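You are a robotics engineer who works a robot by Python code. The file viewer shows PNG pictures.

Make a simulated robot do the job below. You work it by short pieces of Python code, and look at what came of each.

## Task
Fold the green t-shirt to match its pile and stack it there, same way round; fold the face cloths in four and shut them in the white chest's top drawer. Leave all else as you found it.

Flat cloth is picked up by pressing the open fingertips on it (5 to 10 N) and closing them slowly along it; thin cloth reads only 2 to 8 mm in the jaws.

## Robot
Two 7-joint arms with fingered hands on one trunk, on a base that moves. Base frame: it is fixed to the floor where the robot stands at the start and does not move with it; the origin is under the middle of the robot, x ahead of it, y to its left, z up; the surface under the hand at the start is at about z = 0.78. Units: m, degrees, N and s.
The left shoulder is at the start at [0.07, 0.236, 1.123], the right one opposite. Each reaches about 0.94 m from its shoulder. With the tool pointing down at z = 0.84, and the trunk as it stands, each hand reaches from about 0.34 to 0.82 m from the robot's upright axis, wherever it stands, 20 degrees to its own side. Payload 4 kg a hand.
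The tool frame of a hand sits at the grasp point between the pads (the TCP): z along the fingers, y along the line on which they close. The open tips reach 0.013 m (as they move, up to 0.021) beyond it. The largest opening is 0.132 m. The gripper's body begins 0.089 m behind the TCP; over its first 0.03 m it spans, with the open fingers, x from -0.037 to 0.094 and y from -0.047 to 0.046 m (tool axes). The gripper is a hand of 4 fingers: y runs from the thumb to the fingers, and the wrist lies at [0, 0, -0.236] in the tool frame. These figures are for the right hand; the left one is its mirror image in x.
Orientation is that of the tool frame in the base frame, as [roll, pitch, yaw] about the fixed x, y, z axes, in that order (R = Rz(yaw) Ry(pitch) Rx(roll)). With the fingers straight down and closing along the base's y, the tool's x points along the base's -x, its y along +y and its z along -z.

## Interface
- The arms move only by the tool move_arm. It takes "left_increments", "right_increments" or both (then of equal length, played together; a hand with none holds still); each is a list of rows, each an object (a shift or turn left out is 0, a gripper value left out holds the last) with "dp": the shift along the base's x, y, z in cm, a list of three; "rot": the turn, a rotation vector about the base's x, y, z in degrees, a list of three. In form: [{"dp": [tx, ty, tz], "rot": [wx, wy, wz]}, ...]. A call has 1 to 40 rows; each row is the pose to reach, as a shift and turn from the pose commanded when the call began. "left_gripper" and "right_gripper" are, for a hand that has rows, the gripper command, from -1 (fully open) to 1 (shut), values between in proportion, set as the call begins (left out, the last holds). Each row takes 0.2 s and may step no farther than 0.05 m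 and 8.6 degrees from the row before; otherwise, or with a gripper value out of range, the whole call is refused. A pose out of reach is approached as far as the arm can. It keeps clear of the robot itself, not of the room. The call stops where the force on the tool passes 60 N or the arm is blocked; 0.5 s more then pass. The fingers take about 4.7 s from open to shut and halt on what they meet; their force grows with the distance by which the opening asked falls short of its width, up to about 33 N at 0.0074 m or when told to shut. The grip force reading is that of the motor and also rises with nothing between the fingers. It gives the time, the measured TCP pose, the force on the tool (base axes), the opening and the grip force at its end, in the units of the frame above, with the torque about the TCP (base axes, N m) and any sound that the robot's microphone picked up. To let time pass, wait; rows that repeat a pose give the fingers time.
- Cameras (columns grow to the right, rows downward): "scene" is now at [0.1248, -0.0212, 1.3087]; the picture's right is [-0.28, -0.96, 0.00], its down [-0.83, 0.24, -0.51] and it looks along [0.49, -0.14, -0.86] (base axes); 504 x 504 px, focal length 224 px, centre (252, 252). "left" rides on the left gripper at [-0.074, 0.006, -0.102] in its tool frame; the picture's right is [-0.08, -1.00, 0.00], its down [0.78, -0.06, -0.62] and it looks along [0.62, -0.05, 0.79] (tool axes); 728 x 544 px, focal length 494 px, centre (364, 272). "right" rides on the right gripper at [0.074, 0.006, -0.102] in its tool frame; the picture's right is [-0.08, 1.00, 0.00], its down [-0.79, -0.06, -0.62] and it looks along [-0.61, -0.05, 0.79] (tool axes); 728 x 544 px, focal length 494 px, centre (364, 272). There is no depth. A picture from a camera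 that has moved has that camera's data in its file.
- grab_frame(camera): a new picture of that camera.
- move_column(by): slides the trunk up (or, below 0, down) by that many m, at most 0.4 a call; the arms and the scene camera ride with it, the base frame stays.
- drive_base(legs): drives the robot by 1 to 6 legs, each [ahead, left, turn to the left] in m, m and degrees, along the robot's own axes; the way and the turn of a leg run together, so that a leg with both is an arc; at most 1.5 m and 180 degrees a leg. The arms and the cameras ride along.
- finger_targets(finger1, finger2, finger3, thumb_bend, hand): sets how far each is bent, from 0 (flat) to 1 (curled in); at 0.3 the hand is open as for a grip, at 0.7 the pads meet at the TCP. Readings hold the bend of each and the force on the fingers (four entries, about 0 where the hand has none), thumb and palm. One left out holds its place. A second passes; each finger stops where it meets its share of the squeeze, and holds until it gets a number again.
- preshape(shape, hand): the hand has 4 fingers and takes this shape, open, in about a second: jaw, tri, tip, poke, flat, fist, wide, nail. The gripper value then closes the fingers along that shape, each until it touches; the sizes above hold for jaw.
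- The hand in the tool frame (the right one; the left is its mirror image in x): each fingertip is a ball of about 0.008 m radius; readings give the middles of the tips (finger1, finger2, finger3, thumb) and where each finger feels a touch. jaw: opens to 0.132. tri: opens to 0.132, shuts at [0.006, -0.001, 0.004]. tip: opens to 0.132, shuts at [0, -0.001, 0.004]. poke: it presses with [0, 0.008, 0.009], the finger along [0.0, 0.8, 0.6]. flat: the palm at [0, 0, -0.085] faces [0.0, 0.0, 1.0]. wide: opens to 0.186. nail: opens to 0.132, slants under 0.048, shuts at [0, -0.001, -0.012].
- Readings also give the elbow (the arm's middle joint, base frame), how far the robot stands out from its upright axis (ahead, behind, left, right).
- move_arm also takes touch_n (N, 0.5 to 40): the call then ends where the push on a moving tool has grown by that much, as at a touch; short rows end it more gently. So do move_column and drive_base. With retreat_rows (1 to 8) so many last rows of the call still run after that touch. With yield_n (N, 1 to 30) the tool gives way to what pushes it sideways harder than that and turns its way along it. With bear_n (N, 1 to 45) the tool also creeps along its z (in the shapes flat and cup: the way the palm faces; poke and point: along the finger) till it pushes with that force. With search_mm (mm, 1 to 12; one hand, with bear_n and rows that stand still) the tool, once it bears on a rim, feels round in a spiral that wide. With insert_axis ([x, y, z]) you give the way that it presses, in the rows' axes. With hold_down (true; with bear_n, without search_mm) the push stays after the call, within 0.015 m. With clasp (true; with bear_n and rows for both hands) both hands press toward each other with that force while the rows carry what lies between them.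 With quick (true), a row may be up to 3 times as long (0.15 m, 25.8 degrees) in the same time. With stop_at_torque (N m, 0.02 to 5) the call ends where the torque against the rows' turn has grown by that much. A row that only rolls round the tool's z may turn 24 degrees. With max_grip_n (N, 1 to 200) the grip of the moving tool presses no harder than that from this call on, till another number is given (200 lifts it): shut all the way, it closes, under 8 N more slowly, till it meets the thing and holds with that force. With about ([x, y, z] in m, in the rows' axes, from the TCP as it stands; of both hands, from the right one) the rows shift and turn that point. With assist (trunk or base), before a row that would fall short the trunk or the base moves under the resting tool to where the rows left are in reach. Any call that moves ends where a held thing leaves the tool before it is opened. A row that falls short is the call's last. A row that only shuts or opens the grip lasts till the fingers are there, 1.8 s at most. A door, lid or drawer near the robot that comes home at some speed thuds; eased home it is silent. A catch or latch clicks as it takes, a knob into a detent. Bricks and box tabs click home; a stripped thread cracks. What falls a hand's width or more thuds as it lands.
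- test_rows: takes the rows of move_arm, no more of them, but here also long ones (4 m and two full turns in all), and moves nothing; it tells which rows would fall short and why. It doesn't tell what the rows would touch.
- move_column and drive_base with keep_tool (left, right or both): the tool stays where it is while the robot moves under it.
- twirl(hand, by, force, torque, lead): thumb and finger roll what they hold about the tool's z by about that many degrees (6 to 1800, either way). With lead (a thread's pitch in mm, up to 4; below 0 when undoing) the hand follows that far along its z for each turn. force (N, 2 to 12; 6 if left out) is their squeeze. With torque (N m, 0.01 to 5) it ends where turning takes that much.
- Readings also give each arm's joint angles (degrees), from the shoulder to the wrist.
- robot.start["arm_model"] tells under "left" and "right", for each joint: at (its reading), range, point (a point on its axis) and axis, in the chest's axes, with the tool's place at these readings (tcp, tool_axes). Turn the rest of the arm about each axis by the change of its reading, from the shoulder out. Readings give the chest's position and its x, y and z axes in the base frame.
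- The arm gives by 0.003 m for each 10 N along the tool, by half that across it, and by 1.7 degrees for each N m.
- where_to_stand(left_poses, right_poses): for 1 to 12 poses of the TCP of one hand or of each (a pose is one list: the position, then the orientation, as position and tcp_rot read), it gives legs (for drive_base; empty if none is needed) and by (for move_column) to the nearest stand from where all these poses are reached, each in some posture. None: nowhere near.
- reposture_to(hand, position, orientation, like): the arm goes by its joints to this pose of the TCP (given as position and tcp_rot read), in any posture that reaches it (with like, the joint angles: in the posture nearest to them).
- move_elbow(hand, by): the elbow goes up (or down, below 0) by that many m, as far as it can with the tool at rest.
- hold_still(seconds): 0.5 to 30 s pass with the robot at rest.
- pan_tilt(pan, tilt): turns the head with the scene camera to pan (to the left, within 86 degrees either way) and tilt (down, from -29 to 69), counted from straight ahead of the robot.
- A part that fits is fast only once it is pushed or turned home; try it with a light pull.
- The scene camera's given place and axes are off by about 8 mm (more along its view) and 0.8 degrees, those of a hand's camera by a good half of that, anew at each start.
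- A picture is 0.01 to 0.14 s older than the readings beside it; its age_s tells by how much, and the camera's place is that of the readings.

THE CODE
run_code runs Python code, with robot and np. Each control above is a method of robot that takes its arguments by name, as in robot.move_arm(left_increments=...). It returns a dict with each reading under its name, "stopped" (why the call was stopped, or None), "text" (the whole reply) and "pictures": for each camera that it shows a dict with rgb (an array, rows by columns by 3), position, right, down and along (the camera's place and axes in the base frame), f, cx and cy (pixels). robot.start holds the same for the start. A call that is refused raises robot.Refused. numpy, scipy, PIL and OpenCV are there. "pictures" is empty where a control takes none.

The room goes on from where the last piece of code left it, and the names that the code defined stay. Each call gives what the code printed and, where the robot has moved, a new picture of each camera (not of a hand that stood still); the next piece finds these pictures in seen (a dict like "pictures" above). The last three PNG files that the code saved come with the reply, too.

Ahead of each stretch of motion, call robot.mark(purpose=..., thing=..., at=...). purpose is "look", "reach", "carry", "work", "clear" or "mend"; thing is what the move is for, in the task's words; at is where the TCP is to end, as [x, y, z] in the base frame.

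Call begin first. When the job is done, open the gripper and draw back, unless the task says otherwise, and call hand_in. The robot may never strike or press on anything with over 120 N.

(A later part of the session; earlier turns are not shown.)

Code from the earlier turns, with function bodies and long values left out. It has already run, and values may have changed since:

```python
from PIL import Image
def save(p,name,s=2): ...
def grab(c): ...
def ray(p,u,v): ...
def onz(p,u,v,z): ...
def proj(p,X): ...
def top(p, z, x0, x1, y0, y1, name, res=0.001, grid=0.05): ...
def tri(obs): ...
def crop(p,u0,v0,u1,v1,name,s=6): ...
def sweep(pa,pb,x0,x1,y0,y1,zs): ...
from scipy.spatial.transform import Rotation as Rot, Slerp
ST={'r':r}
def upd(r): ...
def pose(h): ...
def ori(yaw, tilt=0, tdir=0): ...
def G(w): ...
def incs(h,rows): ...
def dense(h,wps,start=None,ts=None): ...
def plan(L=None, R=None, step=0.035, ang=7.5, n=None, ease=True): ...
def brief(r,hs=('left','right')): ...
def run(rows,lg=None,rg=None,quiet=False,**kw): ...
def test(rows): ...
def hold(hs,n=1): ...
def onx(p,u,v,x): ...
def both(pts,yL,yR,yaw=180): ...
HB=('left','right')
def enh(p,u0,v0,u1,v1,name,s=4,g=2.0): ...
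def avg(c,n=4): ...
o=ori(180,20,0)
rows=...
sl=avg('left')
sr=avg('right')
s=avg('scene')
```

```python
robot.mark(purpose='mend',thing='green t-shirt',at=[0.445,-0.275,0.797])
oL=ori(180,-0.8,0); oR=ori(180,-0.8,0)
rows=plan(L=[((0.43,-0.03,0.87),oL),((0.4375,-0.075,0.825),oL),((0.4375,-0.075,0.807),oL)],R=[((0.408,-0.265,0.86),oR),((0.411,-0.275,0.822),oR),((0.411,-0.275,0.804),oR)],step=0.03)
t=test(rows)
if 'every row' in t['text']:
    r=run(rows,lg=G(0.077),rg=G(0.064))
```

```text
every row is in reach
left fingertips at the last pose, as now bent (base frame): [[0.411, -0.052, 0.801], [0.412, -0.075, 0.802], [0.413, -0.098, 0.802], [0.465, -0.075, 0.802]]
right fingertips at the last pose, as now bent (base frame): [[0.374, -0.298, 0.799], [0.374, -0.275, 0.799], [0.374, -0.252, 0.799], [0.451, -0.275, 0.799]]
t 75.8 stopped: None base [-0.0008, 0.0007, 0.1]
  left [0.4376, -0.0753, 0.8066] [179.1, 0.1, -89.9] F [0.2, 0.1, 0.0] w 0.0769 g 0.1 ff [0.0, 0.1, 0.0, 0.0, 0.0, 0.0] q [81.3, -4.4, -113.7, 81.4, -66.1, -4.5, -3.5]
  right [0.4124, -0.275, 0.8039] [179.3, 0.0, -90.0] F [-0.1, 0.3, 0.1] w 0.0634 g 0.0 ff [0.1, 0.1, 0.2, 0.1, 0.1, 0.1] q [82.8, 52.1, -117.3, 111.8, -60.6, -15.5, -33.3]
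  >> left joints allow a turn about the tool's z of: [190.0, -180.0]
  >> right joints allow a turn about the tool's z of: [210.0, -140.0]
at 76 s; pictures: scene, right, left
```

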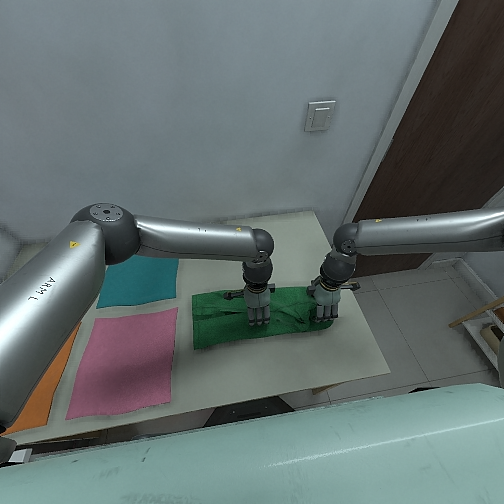

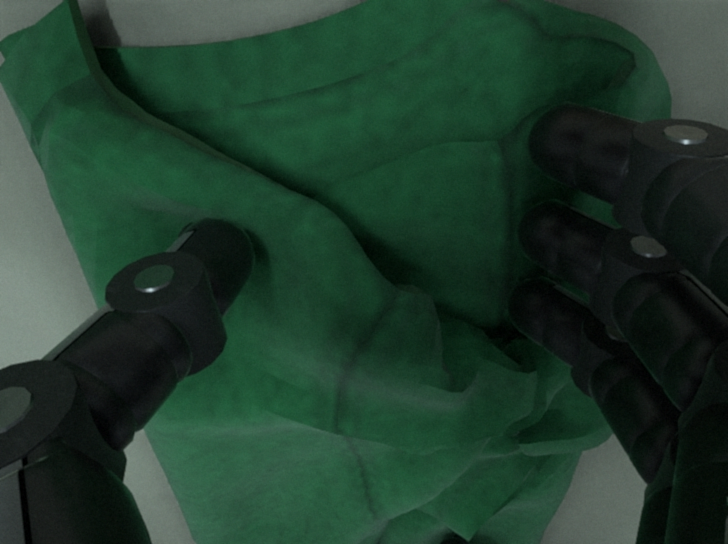

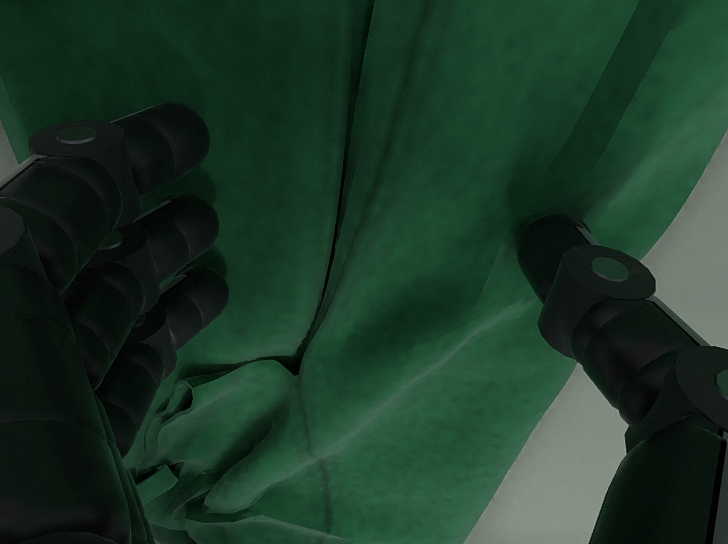

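```python
r=run(hold(HB,5),bear_n=3)
pl,ol=pose('left'); pr,orr=pose('right')
N=12
rows={'left':[(pl+np.array([min(0.024,0.0028*(i+1)),0,0]),ol) for i in range(N)],'right':[(pr+np.array([min(0.034,0.00284*(i+1)),0,0]),orr) for i in range(N)]}
r=run(rows,lg=G(0.125),rg=-1,bear_n=3)
s=grab('scene'); top(s,0.79,0.2,0.7,-0.45,0.25,'t0.png',res=0.0006)
```

```text
t 77.3 stopped: None base [-0.0008, 0.0007, 0.1]
  left [0.4378, -0.0755, 0.8018] [179.0, 0.1, -90.0] F [0.4, 0.4, 1.3] w 0.0769 g 0.0 ff [0.0, 0.1, 0.1, 0.1, 0.0, 0.1] q [80.8, -4.6, -114.0, 80.7, -65.7, -4.6, -3.9]
  right [0.412, -0.2747, 0.7996] [179.3, 0.0, -90.0] F [0.3, 0.1, 0.3] w 0.0634 g 0.1 ff [0.0, 0.0, 0.0, 0.0, 0.0, 0.0] q [82.3, 51.8, -117.4, 111.3, -60.2, -15.7, -33.6]
  >> left joints allow a turn about the tool's z of: [190.0, -180.0]
  >> right joints allow a turn about the tool's z of: [210.0, -140.0]
t 80.2 stopped: None base [-0.0008, 0.0007, 0.1]
  left [0.4607, -0.0758, 0.7988] [178.9, 0.1, -90.0] F [-0.6, 0.5, 3.3] w 0.1247 g 0.1 ff [0.0, 0.0, 0.1, 0.1, 0.0, 0.1] q [80.7, -5.6, -114.5, 75.1, -65.1, -2.1, -8.0]
  right [0.4453, -0.275, 0.7964] [179.6, 0.0, -90.0] F [-1.2, -0.2, 2.6] w 0.132 g 0.1 ff [0.0, 0.1, 0.0, 0.0, 0.0, 0.0] q [82.1, 49.0, -116.2, 104.8, -60.0, -12.7, -36.4]
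  >> left joints allow a turn about the tool's z of: [180.0, -190.0]
  >> right joints allow a turn about the tool's z of: [210.0, -140.0]
at 80 s; pictures: scene, right, left, t0.png
```

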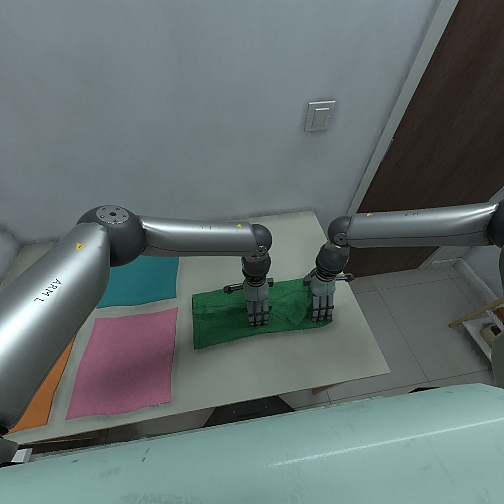

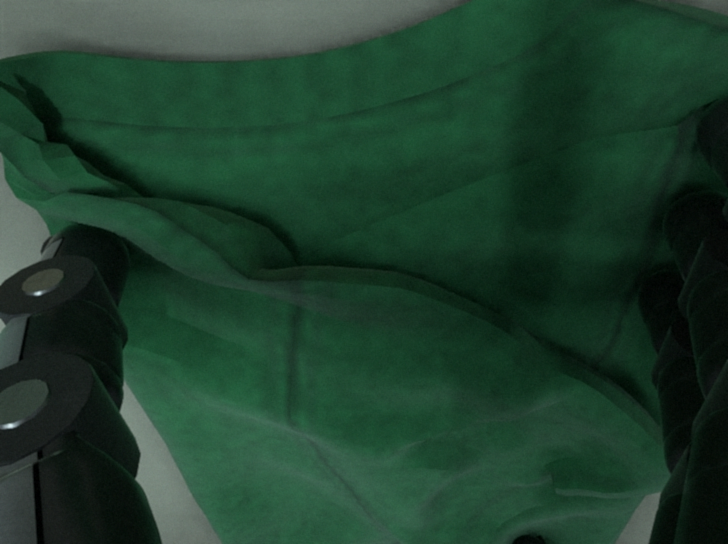

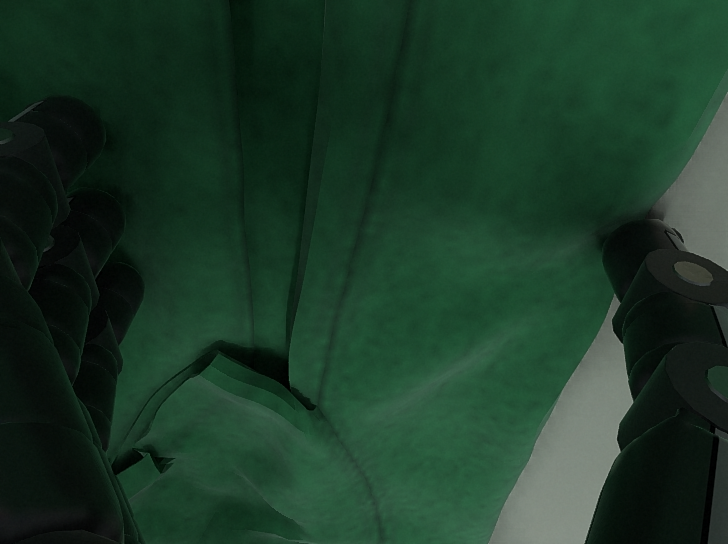

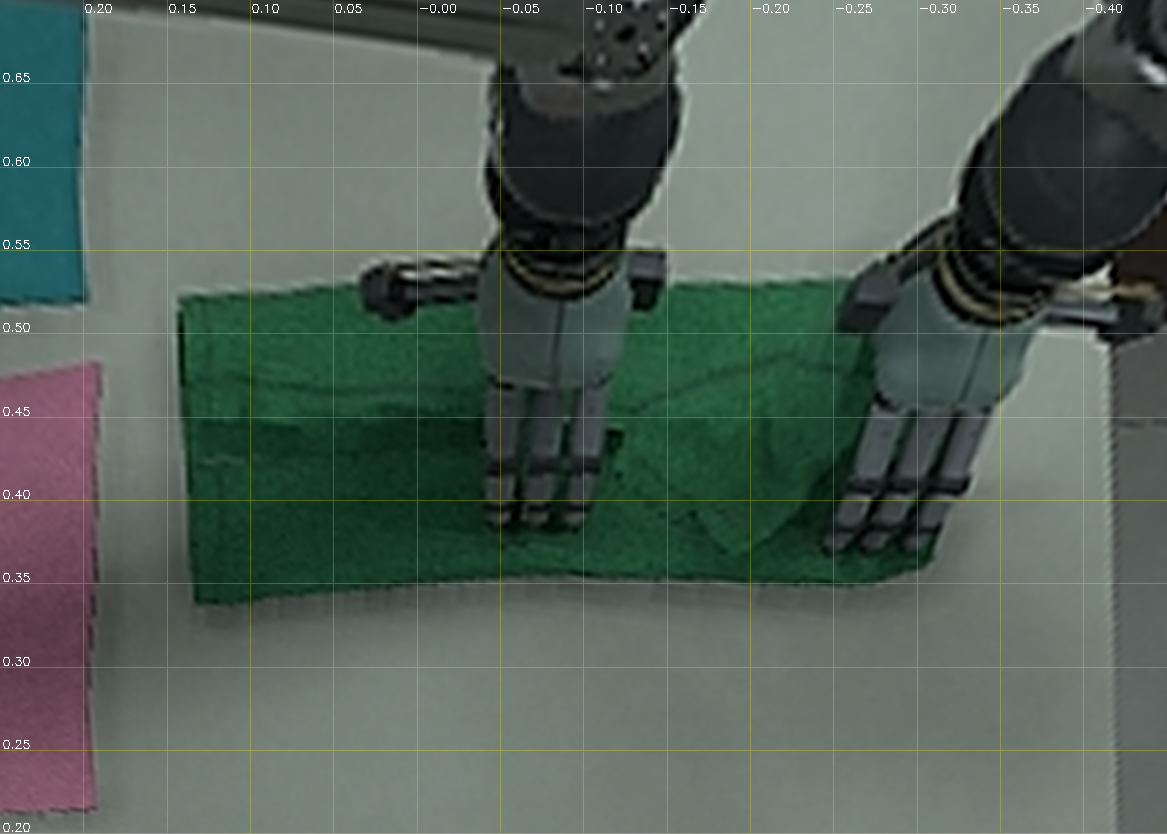

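```python
def base_now():
    b=ST['r']['robot x, y, heading']; return np.array(b[:2]),b[2]
def emu(rows,stand,dz=0):
    b0,h0=base_now(); b1=np.array(stand[:2]); Q=Rot.from_euler('z',h0-stand[2],degrees=True)
    return {h:[(Q.apply(np.array(p,float)-[*b1,dz])+[*b0,0],Q*R) for p,R in v] for h,v in rows.items()}
def tshort(rows):
    try: r=robot.test_rows(**{h+'_increments':incs(h,v) for h,v in rows.items()})
    except robot.Refused as e: return 'REFUSED '+str(e)
    return ' | '.join(l[:230] for l in r['text'].split('\n') if 'fingertips' not in l)
def hemrows(xl,xr):
    pts=[(0.111,0.90,0),(0.111,0.80,0),(-0.09,0.93,12),(-0.30,0.815,25),(-0.09,0.9,0),(-0.09,0.8,0)]
    return {'left':[((xl,y,z),ori(270,t,90)) for y,z,t in pts],'right':[((xr,y,z),ori(270,t,90)) for y,z,t in pts]}
for st in [(0,0,0),(0,-0.15,0),(0,-0.15,20),(0,-0.25,25),(0,-0.3,35),(0.0,-0.25,45),(0.03,-0.35,45)]:
    print(st,tshort(emu(hemrows(0.362,0.502),st)))
```

```text
(0, 0, 0) left hand would fall short: row 4, 5 (row 4: joint 2, 5 at its end (1 is at the shoulder); short by 0.2 m and 13.0 degrees; another posture of the arm reaches the last pose; with assist the robot looks for a place from which the r
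(0, -0.15, 0) left hand would fall short: row 4, 5 (row 4: joint 2, 5 at its end (1 is at the shoulder); short by 0.083 m and 5.0 degrees; another posture of the arm reaches the last pose; with assist the robot looks for a place from which the  | right hand would fall short: row 1, 2, 3 (row 1: the arm would meet the other arm; short by 0.208 m and 34.0 degrees; the last pose is in reach with the trunk moved by -0.05 m; with assist the robot looks for a place from which th
(0, -0.15, 20) left hand would fall short: row 4, 5 (row 4: joint 2, 5 at its end (1 is at the shoulder); short by 0.182 m and 11.0 degrees; another posture of the arm reaches the last pose; with assist the robot looks for a place from which the
(0, -0.25, 25) left hand would fall short: row 4, 5 (row 4: joint 2, 5 at its end (1 is at the shoulder); short by 0.13 m and 7.0 degrees; another posture of the arm reaches the last pose; with assist the robot looks for a place from which the r | right hand would fall short: row 1, 2 (row 1: the arm would meet the other arm; short by 0.032 m and 5.0 degrees; the last pose is in reach with the trunk moved by -0.35 m; with assist the robot looks for a place from which the ro
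(0, -0.3, 35) left hand would fall short: row 2, 3, 4, 5 (row 2: the arm would meet the other arm; short by 0.07 m and 0.0 degrees; another posture of the arm reaches the last pose; with assist the robot looks for a place from which the rows ar | right hand would fall short: row 1, 2 (row 1: the arm would meet the other arm; short by 0.011 m and 2.0 degrees; the last pose is in reach with the trunk moved by -0.25 m; with assist the robot looks for a place from which the ro
(0.0, -0.25, 45) left hand would fall short: row 4, 5 (row 4: joint 2, 5 at its end (1 is at the shoulder); short by 0.229 m and 13.0 degrees; another posture of the arm reaches the last pose; with assist the robot looks for a place from which the
(0.03, -0.35, 45) left hand would fall short: row 2, 4, 5 (row 2: the arm would meet the other arm; short by 0.072 m and 0.0 degrees; another posture of the arm reaches the last pose; with assist the robot looks for a place from which the rows are  | right hand would fall short: row 2 (row 2: joint 3 at its end (1 is at the shoulder); short by 0.022 m and 0.0 degrees; another posture of the arm reaches the last pose; with assist the robot looks for a place from which the rows
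at 81 s; pictures: scene
```

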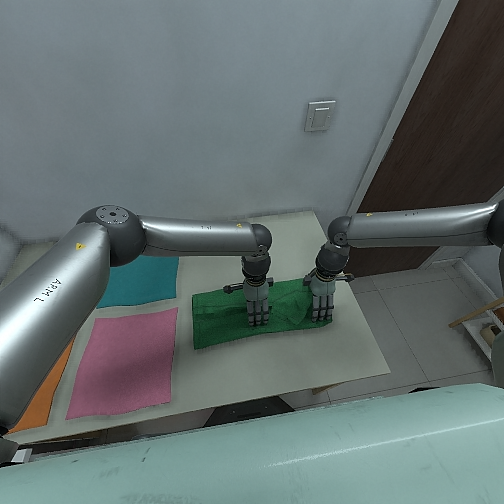

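```python
def hemrows(xl,xr,tl=0,yend=-0.29):
    pts=[(0.111,0.90,0),(0.111,0.80,0),(0.03,0.89,0.2),(-0.09,0.93,0.5),(-0.2,0.89,0.8),(yend,0.815,1),(-0.09,0.9,0),(-0.075,0.8,0)]
    return {'left':[((xl,y,z),ori(270,t*tl,90)) for y,z,t in pts],'right':[((xr,y,z),ori(270,t*tl,90)) for y,z,t in pts]}
import re
def ts2(rows):
    s=tshort(rows); return re.sub(r'; (another|the last|with assist)[^|]*','',s)
for st in [(0,0,0),(0,-0.08,0),(-0.03,-0.1,10),(0,-0.2,10),(-0.02,-0.28,20)]:
  for dz in (0,-0.15):
    for tl in (0,-15):
        print(st,dz,tl,ts2(emu(hemrows(0.362,0.502,tl),st,dz)))
```

```text
(0, 0, 0) 0 0 left hand would fall short: row 6, 7 (row 6: joint 2, 5 at its end (1 is at the shoulder); short by 0.099 m and 0.0 degrees
(0, 0, 0) 0 -15 left hand would fall short: row 6 (row 6: the arm would meet the robot's body; short by 0.013 m and 0.0 degrees
(0, 0, 0) -0.15 0 left hand would fall short: row 5, 6, 7 (row 5: the arm would meet the robot's body; short by 0.007 m and 0.0 degrees
(0, 0, 0) -0.15 -15 every row is in reach
(0, -0.08, 0) 0 0 left hand would fall short: row 6 (row 6: the arm would meet the robot's body; short by 0.011 m and 0.0 degrees| right hand would fall short: row 1, 2, 3 (row 1: joint 2, 5 at its end (1 is at the shoulder); short by 0.013 m and 2.0 degrees
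(0, -0.08, 0) 0 -15 right hand would fall short: row 1, 2, 3 (row 1: joint 2, 5 at its end (1 is at the shoulder); short by 0.013 m and 2.0 degrees
(0, -0.08, 0) -0.15 0 right hand would fall short: row 1, 2 (row 1: the arm would meet the other arm; short by 0.219 m and 37.0 degrees
(0, -0.08, 0) -0.15 -15 right hand would fall short: row 1, 2 (row 1: the arm would meet the other arm; short by 0.219 m and 37.0 degrees
(-0.03, -0.1, 10) 0 0 left hand would fall short: row 6, 7 (row 6: the arm would meet the robot's body; short by 0.061 m and 0.0 degrees| right hand would fall short: row 2 (row 2: the arm would meet the other arm; short by 0.034 m and 0.0 degrees
(-0.03, -0.1, 10) 0 -15 right hand would fall short: row 2 (row 2: the arm would meet the other arm; short by 0.034 m and 0.0 degrees
(-0.03, -0.1, 10) -0.15 0 left hand would fall short: row 6 (row 6: the arm would meet the robot's body; short by 0.078 m and 0.0 degrees
(-0.03, -0.1, 10) -0.15 -15 every row is in reach
(0, -0.2, 10) 0 0 right hand would fall short: row 1, 2, 3 (row 1: joint 2 at its end (1 is at the shoulder); short by 0.067 m and 10.0 degrees
(0, -0.2, 10) 0 -15 right hand would fall short: row 1, 2, 3 (row 1: joint 2 at its end (1 is at the shoulder); short by 0.067 m and 10.0 degrees
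(0, -0.2, 10) -0.15 0 right hand would fall short: row 1, 2, 3 (row 1: joint 2, 5 at its end (1 is at the shoulder); short by 0.061 m and 9.0 degrees
(0, -0.2, 10) -0.15 -15 right hand would fall short: row 1, 2, 3 (row 1: joint 2, 5 at its end (1 is at the shoulder); short by 0.061 m and 9.0 degrees
(-0.02, -0.28, 20) 0 0 left hand would fall short: row 3, 4 (row 3: the arm would meet the other arm; short by 0.045 m and 0.0 degrees| right hand would fall short: row 1, 2, 3 (row 1: the arm would meet the other arm; short by 0.116 m and 16.0 degrees
(-0.02, -0.28, 20) 0 -15 left hand would fall short: row 3, 4 (row 3: the arm would meet the other arm; short by 0.03 m and 1.0 degrees| right hand would fall short: row 1, 2, 3 (row 1: the arm would meet the other arm; short by 0.116 m and 16.0 degrees
(-0.02, -0.28, 20) -0.15 0 left hand would fall short: row 3, 4 (row 3: the arm would meet the other arm; short by 0.075 m and 0.0 degrees| right hand would fall short: row 1, 2, 3 (row 1: the arm would meet the other arm; short by 0.1 m and 13.0 degrees
(-0.02, -0.28, 20) -0.15 -15 left hand would fall short: row 4 (row 4: the arm would meet the other arm; short by 0.097 m and 3.0 degrees| right hand would fall short: row 1, 2, 3 (row 1: the arm would meet the other arm; short by 0.1 m and 13.0 degrees
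at 81 s; pictures: scene
```

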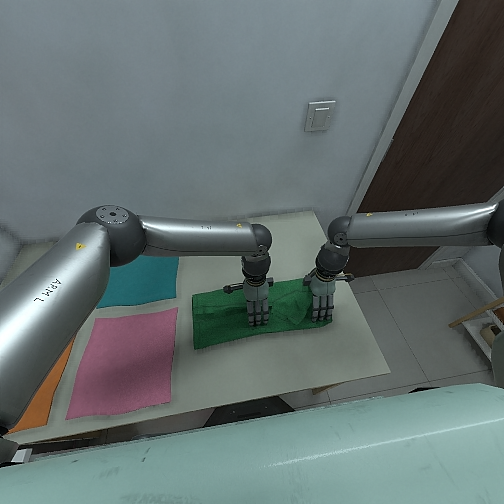

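```python
for dz in (0,-0.06,0.06):
    for tl in (0,-8,-15):
        print(dz,tl,ts2(emu(hemrows(0.365,0.502,tl,-0.268),(0,0,0),dz)))
```

```text
0 0 left hand would fall short: row 6, 7 (row 6: the arm would meet the robot's body; short by 0.081 m and 0.0 degrees
0 -8 left hand would fall short: row 6 (row 6: the arm would meet the robot's body; short by 0.032 m and 1.0 degrees
0 -15 every row is in reach
-0.06 0 left hand would fall short: row 6, 7 (row 6: joint 2, 5 at its end (1 is at the shoulder); short by 0.079 m and 0.0 degrees
-0.06 -8 left hand would fall short: row 6 (row 6: the arm would meet the robot's body; short by 0.018 m and 0.0 degrees
-0.06 -15 every row is in reach
0.06 0 left hand would fall short: row 6, 7 (row 6: the arm would meet the robot's body; short by 0.097 m and 0.0 degrees
0.06 -8 left hand would fall short: row 6 (row 6: the arm would meet the robot's body; short by 0.051 m and 1.0 degrees
0.06 -15 left hand would fall short: row 6 (row 6: the arm would meet the robot's body; short by 0.004 m and 0.0 degrees
at 81 s; pictures: scene
```

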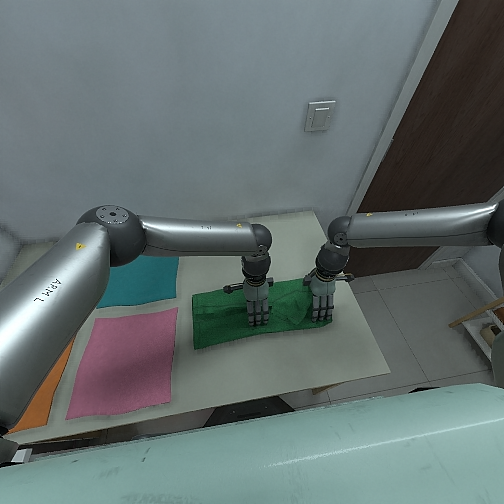

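```python
robot.mark(purpose='reach',thing='green t-shirt',at=[0.365,0.111,0.80])
pl,ol=pose('left'); pr,orr=pose('right')
r=run({'left':[(pl+[0,0,z],ol) for z in (0.012,0.035)],'right':[(pr+[0,0,z],orr) for z in (0.012,0.035)]},quiet=True)
rows=plan(L=[((0.42,0.03,0.88),ori(215)),((0.364,0.112,0.85),ori(270))],R=[((0.50,-0.13,0.89),ori(215)),((0.503,0.112,0.85),ori(270))],step=0.04)
t=ts2(rows); print(t)
if 'every row' in t:
    r=run(rows,lg=G(0.032),rg=G(0.032))
    s=grab('scene'); top(s,0.79,0.2,0.7,-0.45,0.25,'t0.png',res=0.0006)
```

```text
every row is in reach
t 86.2 stopped: None base [-0.0008, 0.0007, 0.1]
  left [0.3646, 0.1122, 0.8497] [179.8, 0.1, 0.1] F [0.3, 0.3, -0.4] w 0.031 g 0.1 ff [0.0, 0.0, 0.1, 0.0, 0.0, 0.1] q [84.4, 28.6, -112.4, 121.7, -70.7, -17.2, 91.2]
  right [0.5039, 0.1116, 0.8497] [180.0, 0.1, -0.1] F [-0.1, 0.1, 0.2] w 0.032 g 0.1 ff [0.1, 0.1, 0.0, 0.0, 0.1, 0.0] q [88.8, -13.0, -117.7, 66.7, -64.0, 9.3, -97.8]
  >> left joints allow a turn about the tool's z of: [270.0, -70.0]
  >> right joints allow a turn about the tool's z of: [280.0, 0.0]
at 86 s; pictures: scene, right, left, t0.png
```

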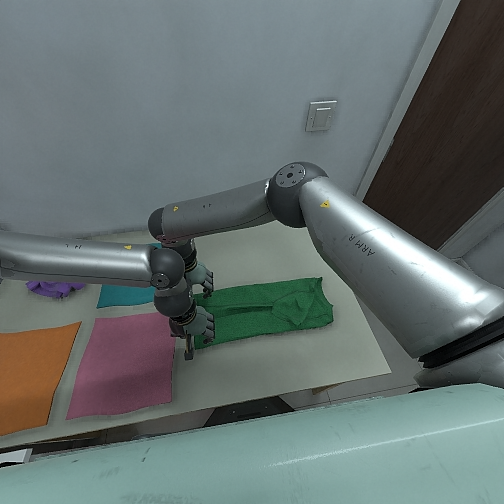

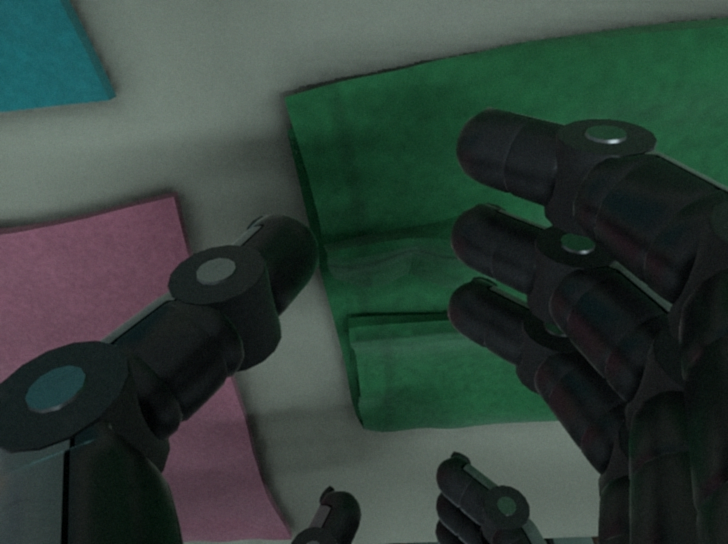

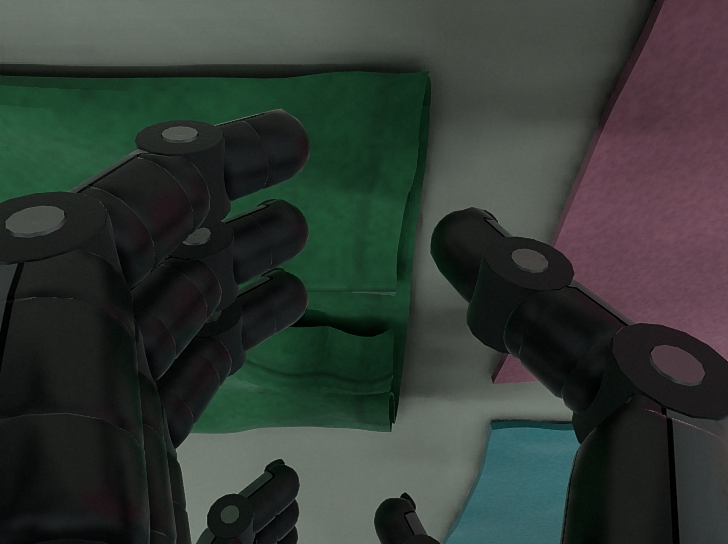

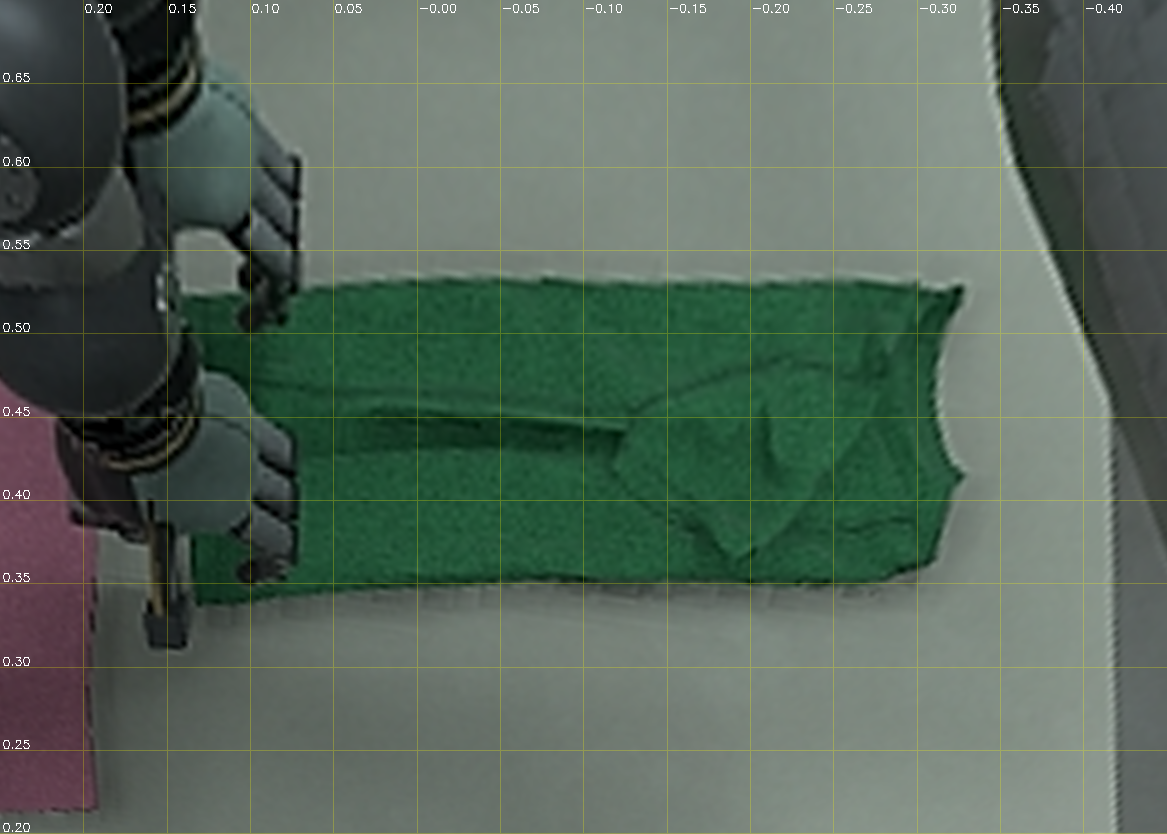

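```python
sl,sr=seen['left'],seen['right']
print('L corner',onz(sl,430,72,0.79),'L body edge',onz(sl,415,250,0.786),'panel edge',onz(sl,404,230,0.791))
print('R corner',onz(sr,285,95,0.787),'R body edge',onz(sr,315,240,0.781),'panel edge',onz(sr,318,215,0.787))
```

```text
L corner [0.33544649 0.13035135 0.79      ] L body edge [0.40676231 0.13606503 0.786     ] panel edge [0.39423846 0.12960357 0.791     ]
R corner [0.52400236 0.13590155 0.787     ] R body edge [0.46185955 0.1353075  0.781     ] panel edge [0.47743265 0.13144149 0.787     ]
at 86 s; pictures: none, as the robot has not moved
```

```python
gL=np.array([0.362,0.102]); gR=np.array([0.499,0.104]); o=ori(270,-1,90)
rows=plan(L=[((*gL,0.82),o),((*gL,0.803),o)],R=[((*gR,0.817),o),((*gR,0.799),o)],step=0.02)
print(ts2(rows))
r=run(rows,quiet=True)
r=run(hold(HB,4),bear_n=7)
r=run(hold(HB,1),lg=1,rg=1,bear_n=7,max_grip_n=12)
print(r['left_fingertips'],r['right_fingertips'])
s=grab('scene'); top(s,0.79,0.2,0.7,-0.45,0.25,'t0.png',res=0.0006)
```

```text
every row is in reach
t 89.3 stopped: None base [-0.0008, 0.0007, 0.1]
  left [0.3618, 0.1015, 0.8] [179.2, -0.4, 0.2] F [0.9, 0.7, 6.1] w 0.032 g 0.0 ff [0.0, 0.0, 0.0, 0.0, 0.1, 0.1] q [87.0, 21.6, -126.0, 116.4, -56.2, -18.8, 90.3]
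  right [0.4985, 0.1048, 0.7962] [178.9, -0.2, 0.0] F [0.3, -1.0, 7.5] w 0.0317 g 0.0 ff [0.0, 0.0, 0.0, 0.0, 0.1, 0.0] q [83.0, -15.2, -122.3, 61.1, -60.8, 7.5, -99.8]
  >> left joints allow a turn about the tool's z of: [270.0, 0.0]
  >> right joints allow a turn about the tool's z of: [290.0, 0.0]
t 92.6 stopped: None base [-0.0008, 0.0007, 0.1]
  left [0.3621, 0.1007, 0.7991] [179.0, -0.4, 0.0] F [0.0, -1.6, 6.9] w 0.0 g 12.8 ff [0.0, 0.0, 0.0, 0.0, 0.1, 0.0] q [86.8, 21.7, -126.0, 116.2, -55.9, -18.9, 89.8]
  right [0.4987, 0.1047, 0.7958] [178.9, -0.2, 0.0] F [0.0, -0.1, 7.0] w 0.0 g 12.3 ff [0.0, 0.0, 0.0, 0.0, 0.1, 0.1] q [83.0, -15.3, -122.3, 61.0, -60.8, 7.6, -99.8]
  >> left joints allow a turn about the tool's z of: [270.0, 0.0]
  >> right joints allow a turn about the tool's z of: [290.0, 0.0]
[[-0.0231, -0.0047, 0.0033], [0.0001, 0.0135, 0.0033], [0.0236, 0.0028, 0.0043], [-0.0001, -0.0058, 0.0004]] [[0.023, -0.0037, 0.0033], [-0.0001, 0.0051, 0.0061], [-0.0233, -0.0024, 0.0033], [0.0005, -0.0132, 0.003]]
at 93 s; pictures: scene, right, left, t0.png
```

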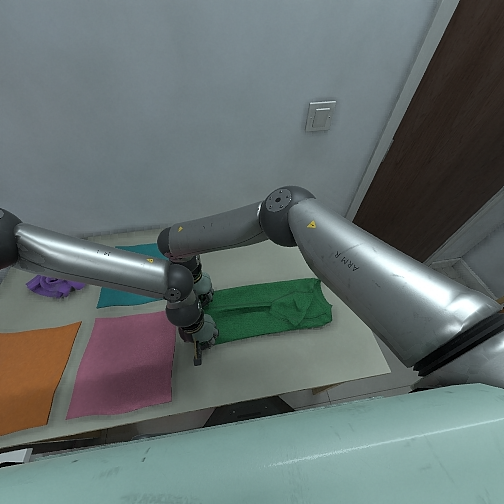

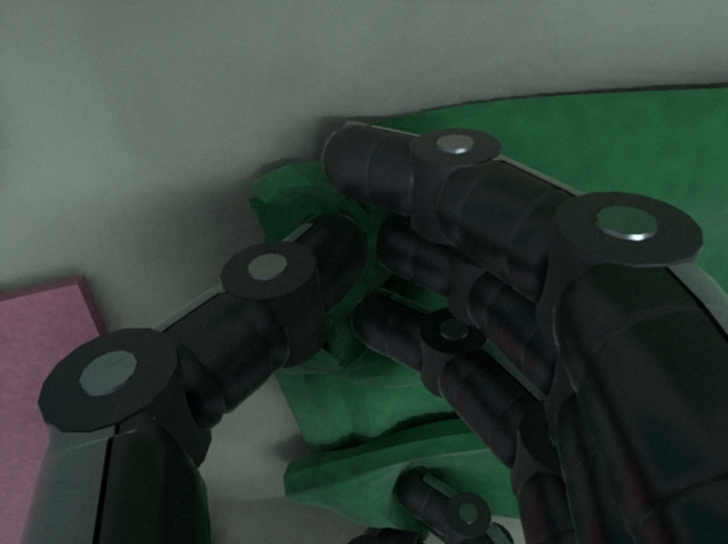

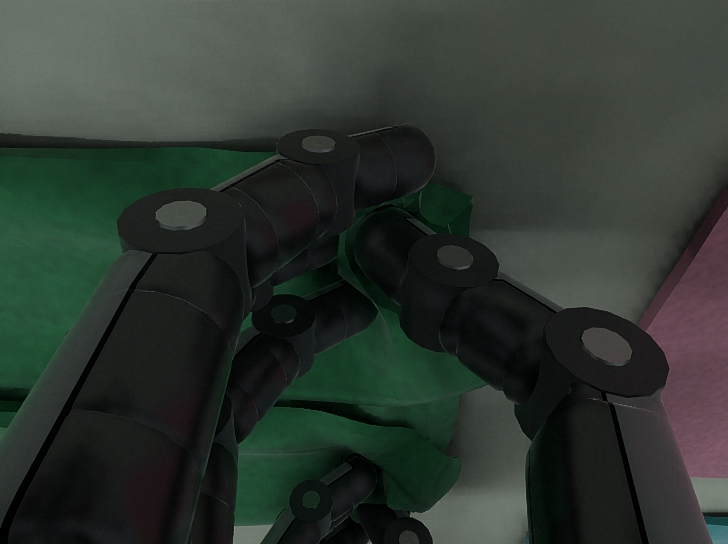

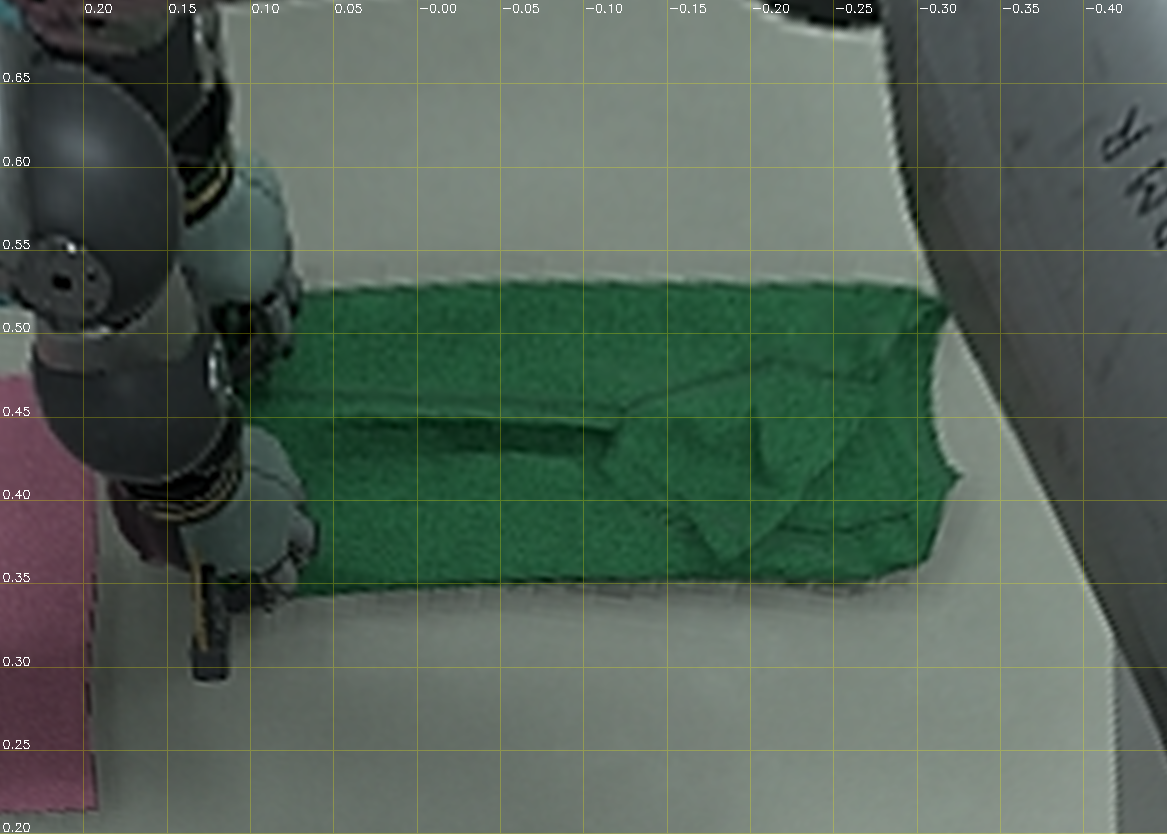

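```python
robot.mark(purpose='work',thing='green t-shirt',at=[0.37,-0.265,0.82])
rows=plan(L=[((0.363,0.095,0.83),ori(270)),((0.364,0.05,0.875),ori(270))],R=[((0.501,0.098,0.827),ori(270)),((0.503,0.053,0.872),ori(270))],step=0.02)
r=run(rows)
s=grab('scene'); enh(s,150,240,350,380,'c.png',5,1.5)
```

```text
t 94.6 stopped: None base [-0.0008, 0.0007, 0.1]
  left [0.3639, 0.0511, 0.8727] [-180.0, 0.1, 0.0] F [0.2, 0.3, -0.4] w 0.0 g 11.9 ff [0.0, 0.0, 0.1, 0.1, 0.0, 0.1] q [94.0, 14.8, -117.8, 119.6, -64.6, -9.6, 101.7]
  right [0.503, 0.0518, 0.8696] [179.9, 0.3, 0.0] F [0.0, 0.2, 0.0] w 0.0 g 11.7 ff [0.1, 0.0, 0.1, 0.0, 0.0, 0.0] q [92.3, -2.4, -116.3, 79.9, -64.4, 6.8, -96.7]
  >> left joints allow a turn about the tool's z of: [280.0, -70.0]
  >> right joints allow a turn about the tool's z of: [280.0, -80.0]
at 95 s; pictures: scene, right, left, c.png
```

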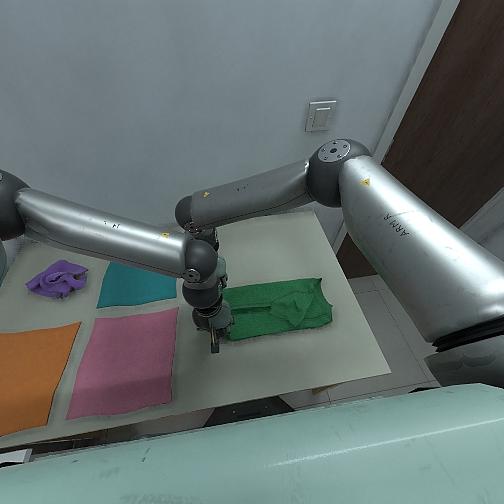

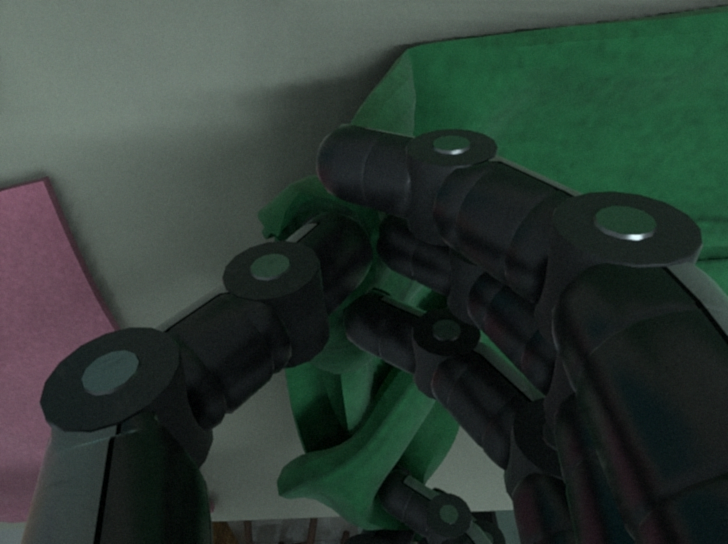

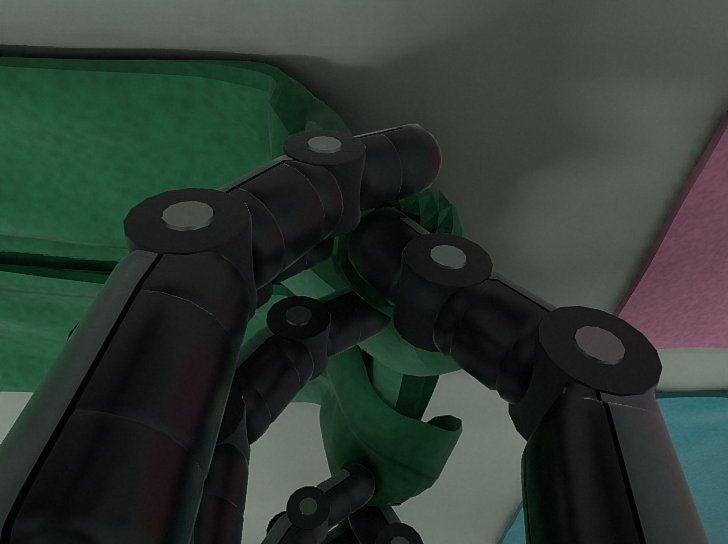

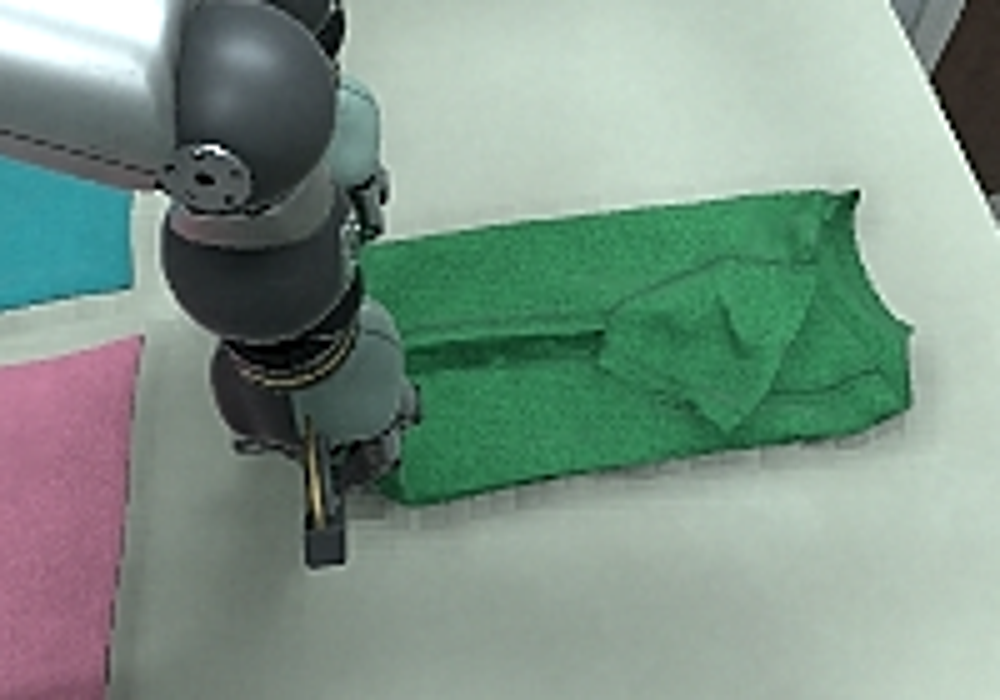

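```python
pts=[(-0.03,0.925,0),(-0.10,0.94,5),(-0.19,0.905,13),(-0.243,0.855,18)]
rows=plan(L=[((0.366+0.002*i,y,z),ori(270,t,270)) for i,(y,z,t) in enumerate(pts)],R=[((0.507+0.002*i,y+0.002,z-0.003),ori(270,t*0.3,270)) for i,(y,z,t) in enumerate(pts)],step=0.022)
t=ts2(rows); print(t)
if 'every row' in t:
    r=run(rows)
    s=grab('scene'); top(s,0.795,0.2,0.7,-0.45,0.25,'t0.png',res=0.0006)
```

```text
every row is in reach
t 99.2 stopped: None base [-0.0008, 0.0007, 0.1]
  left [0.3713, -0.2428, 0.8543] [162.0, 0.2, -0.1] F [0.4, 0.3, -0.4] w 0.0 g 12.2 ff [0.0, 0.0, 0.0, 0.1, 0.1, 0.0] q [83.7, -15.4, -112.9, 83.3, -50.3, -6.4, 97.6]
  right [0.5128, -0.2402, 0.8516] [174.7, -0.3, 0.2] F [0.2, 0.2, -0.1] w 0.0 g 12.0 ff [0.0, 0.0, 0.0, 0.0, 0.0, 0.0] q [93.9, 34.3, -123.2, 97.5, -63.4, -3.6, -117.9]
  >> left joints allow a turn about the tool's z of: [280.0, -100.0]
  >> right joints allow a turn about the tool's z of: [290.0, -60.0]
at 99 s; pictures: scene, right, left, t0.png
```

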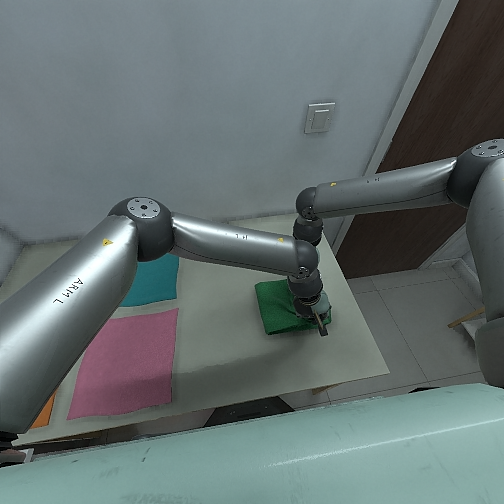

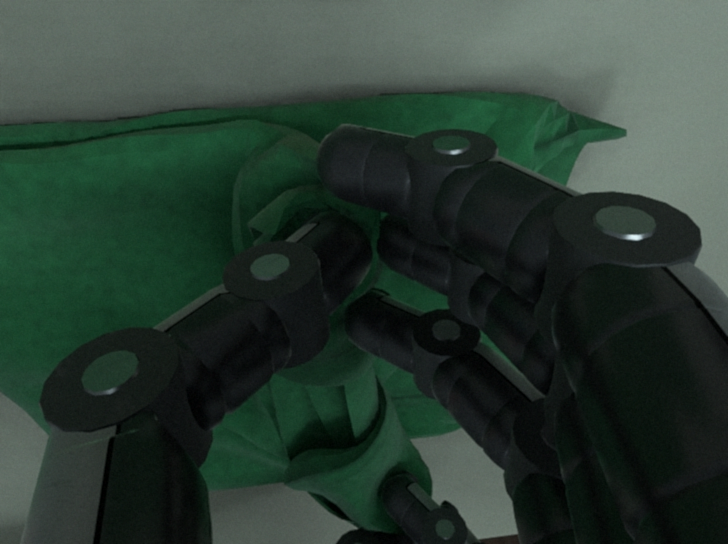

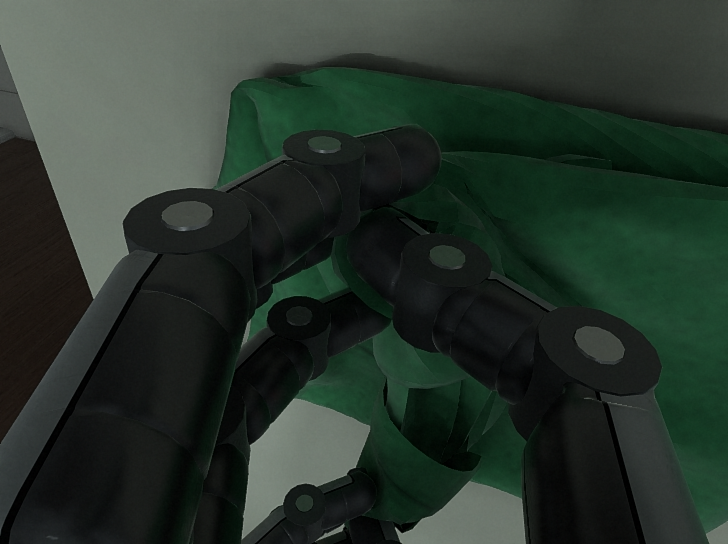

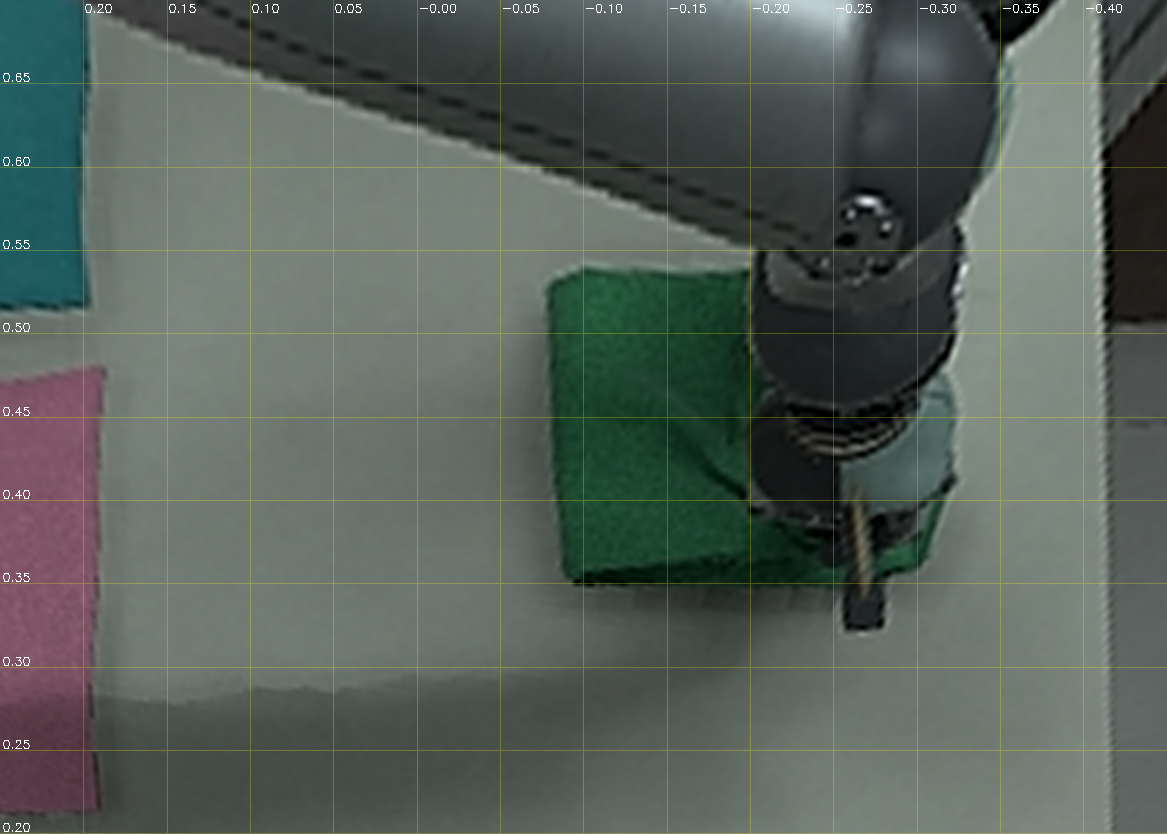

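```python
oL=ori(270,20,270); oR=ori(270,0,270)
rows=plan(L=[((0.369,-0.251,0.836),oL),((0.368,-0.256,0.818),oL)],R=[((0.513,-0.253,0.833),oR),((0.513,-0.261,0.815),oR)],step=0.012)
t=ts2(rows); print(t)
r=run(rows)
robot.mark(purpose='clear',thing='green t-shirt',at=[0.37,-0.2,0.90])
rows={'left':[((0.368,-0.256-0.0025*i,0.818+0.001*i),oL) for i in range(1,7)],'right':[((0.513,-0.261-0.0025*i,0.815+0.001*i),oR) for i in range(1,7)]}
print(ts2(rows))
r=run(rows,lg=G(0.034),rg=G(0.034))
```

```text
every row is in reach
t 100.9 stopped: None base [-0.0008, 0.0007, 0.1]
  left [0.3689, -0.2562, 0.8183] [160.2, 0.1, -0.1] F [0.4, 0.2, 0.3] w 0.0 g 11.9 ff [0.1, 0.1, 0.0, 0.0, 0.1, 0.0] q [76.9, -16.0, -113.4, 77.9, -48.1, -9.5, 91.7]
  right [0.513, -0.2606, 0.8152] [-179.8, 0.1, -0.1] F [0.2, 0.3, 0.6] w 0.0 g 12.0 ff [0.0, 0.0, 0.1, 0.0, 0.0, 0.0] q [89.8, 39.2, -124.1, 94.0, -55.7, -2.4, -125.8]
  >> left joints allow a turn about the tool's z of: [280.0, -110.0]
  >> right joints allow a turn about the tool's z of: [310.0, -50.0]
every row is in reach
t 102.5 stopped: None base [-0.0008, 0.0007, 0.1]
  left [0.3675, -0.2712, 0.8237] [160.0, -0.1, 0.2] F [0.4, 0.5, -0.1] w 0.037 g 0.1 ff [0.0, 0.0, 0.0, 0.0, 0.0, 0.0] q [74.4, -17.1, -109.8, 75.2, -51.1, -11.5, 89.5]
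  right [0.5134, -0.2762, 0.8206] [179.8, 0.2, -0.1] F [0.1, 0.0, 0.4] w 0.034 g 0.0 ff [0.0, 0.1, 0.0, 0.0, 0.0, 0.0] q [90.8, 40.8, -124.5, 94.1, -56.3, -1.9, -127.3]
  >> left joints allow a turn about the tool's z of: [270.0, -110.0]
  >> right joints allow a turn about the tool's z of: [310.0, -50.0]
at 102 s; pictures: scene, right, left
```

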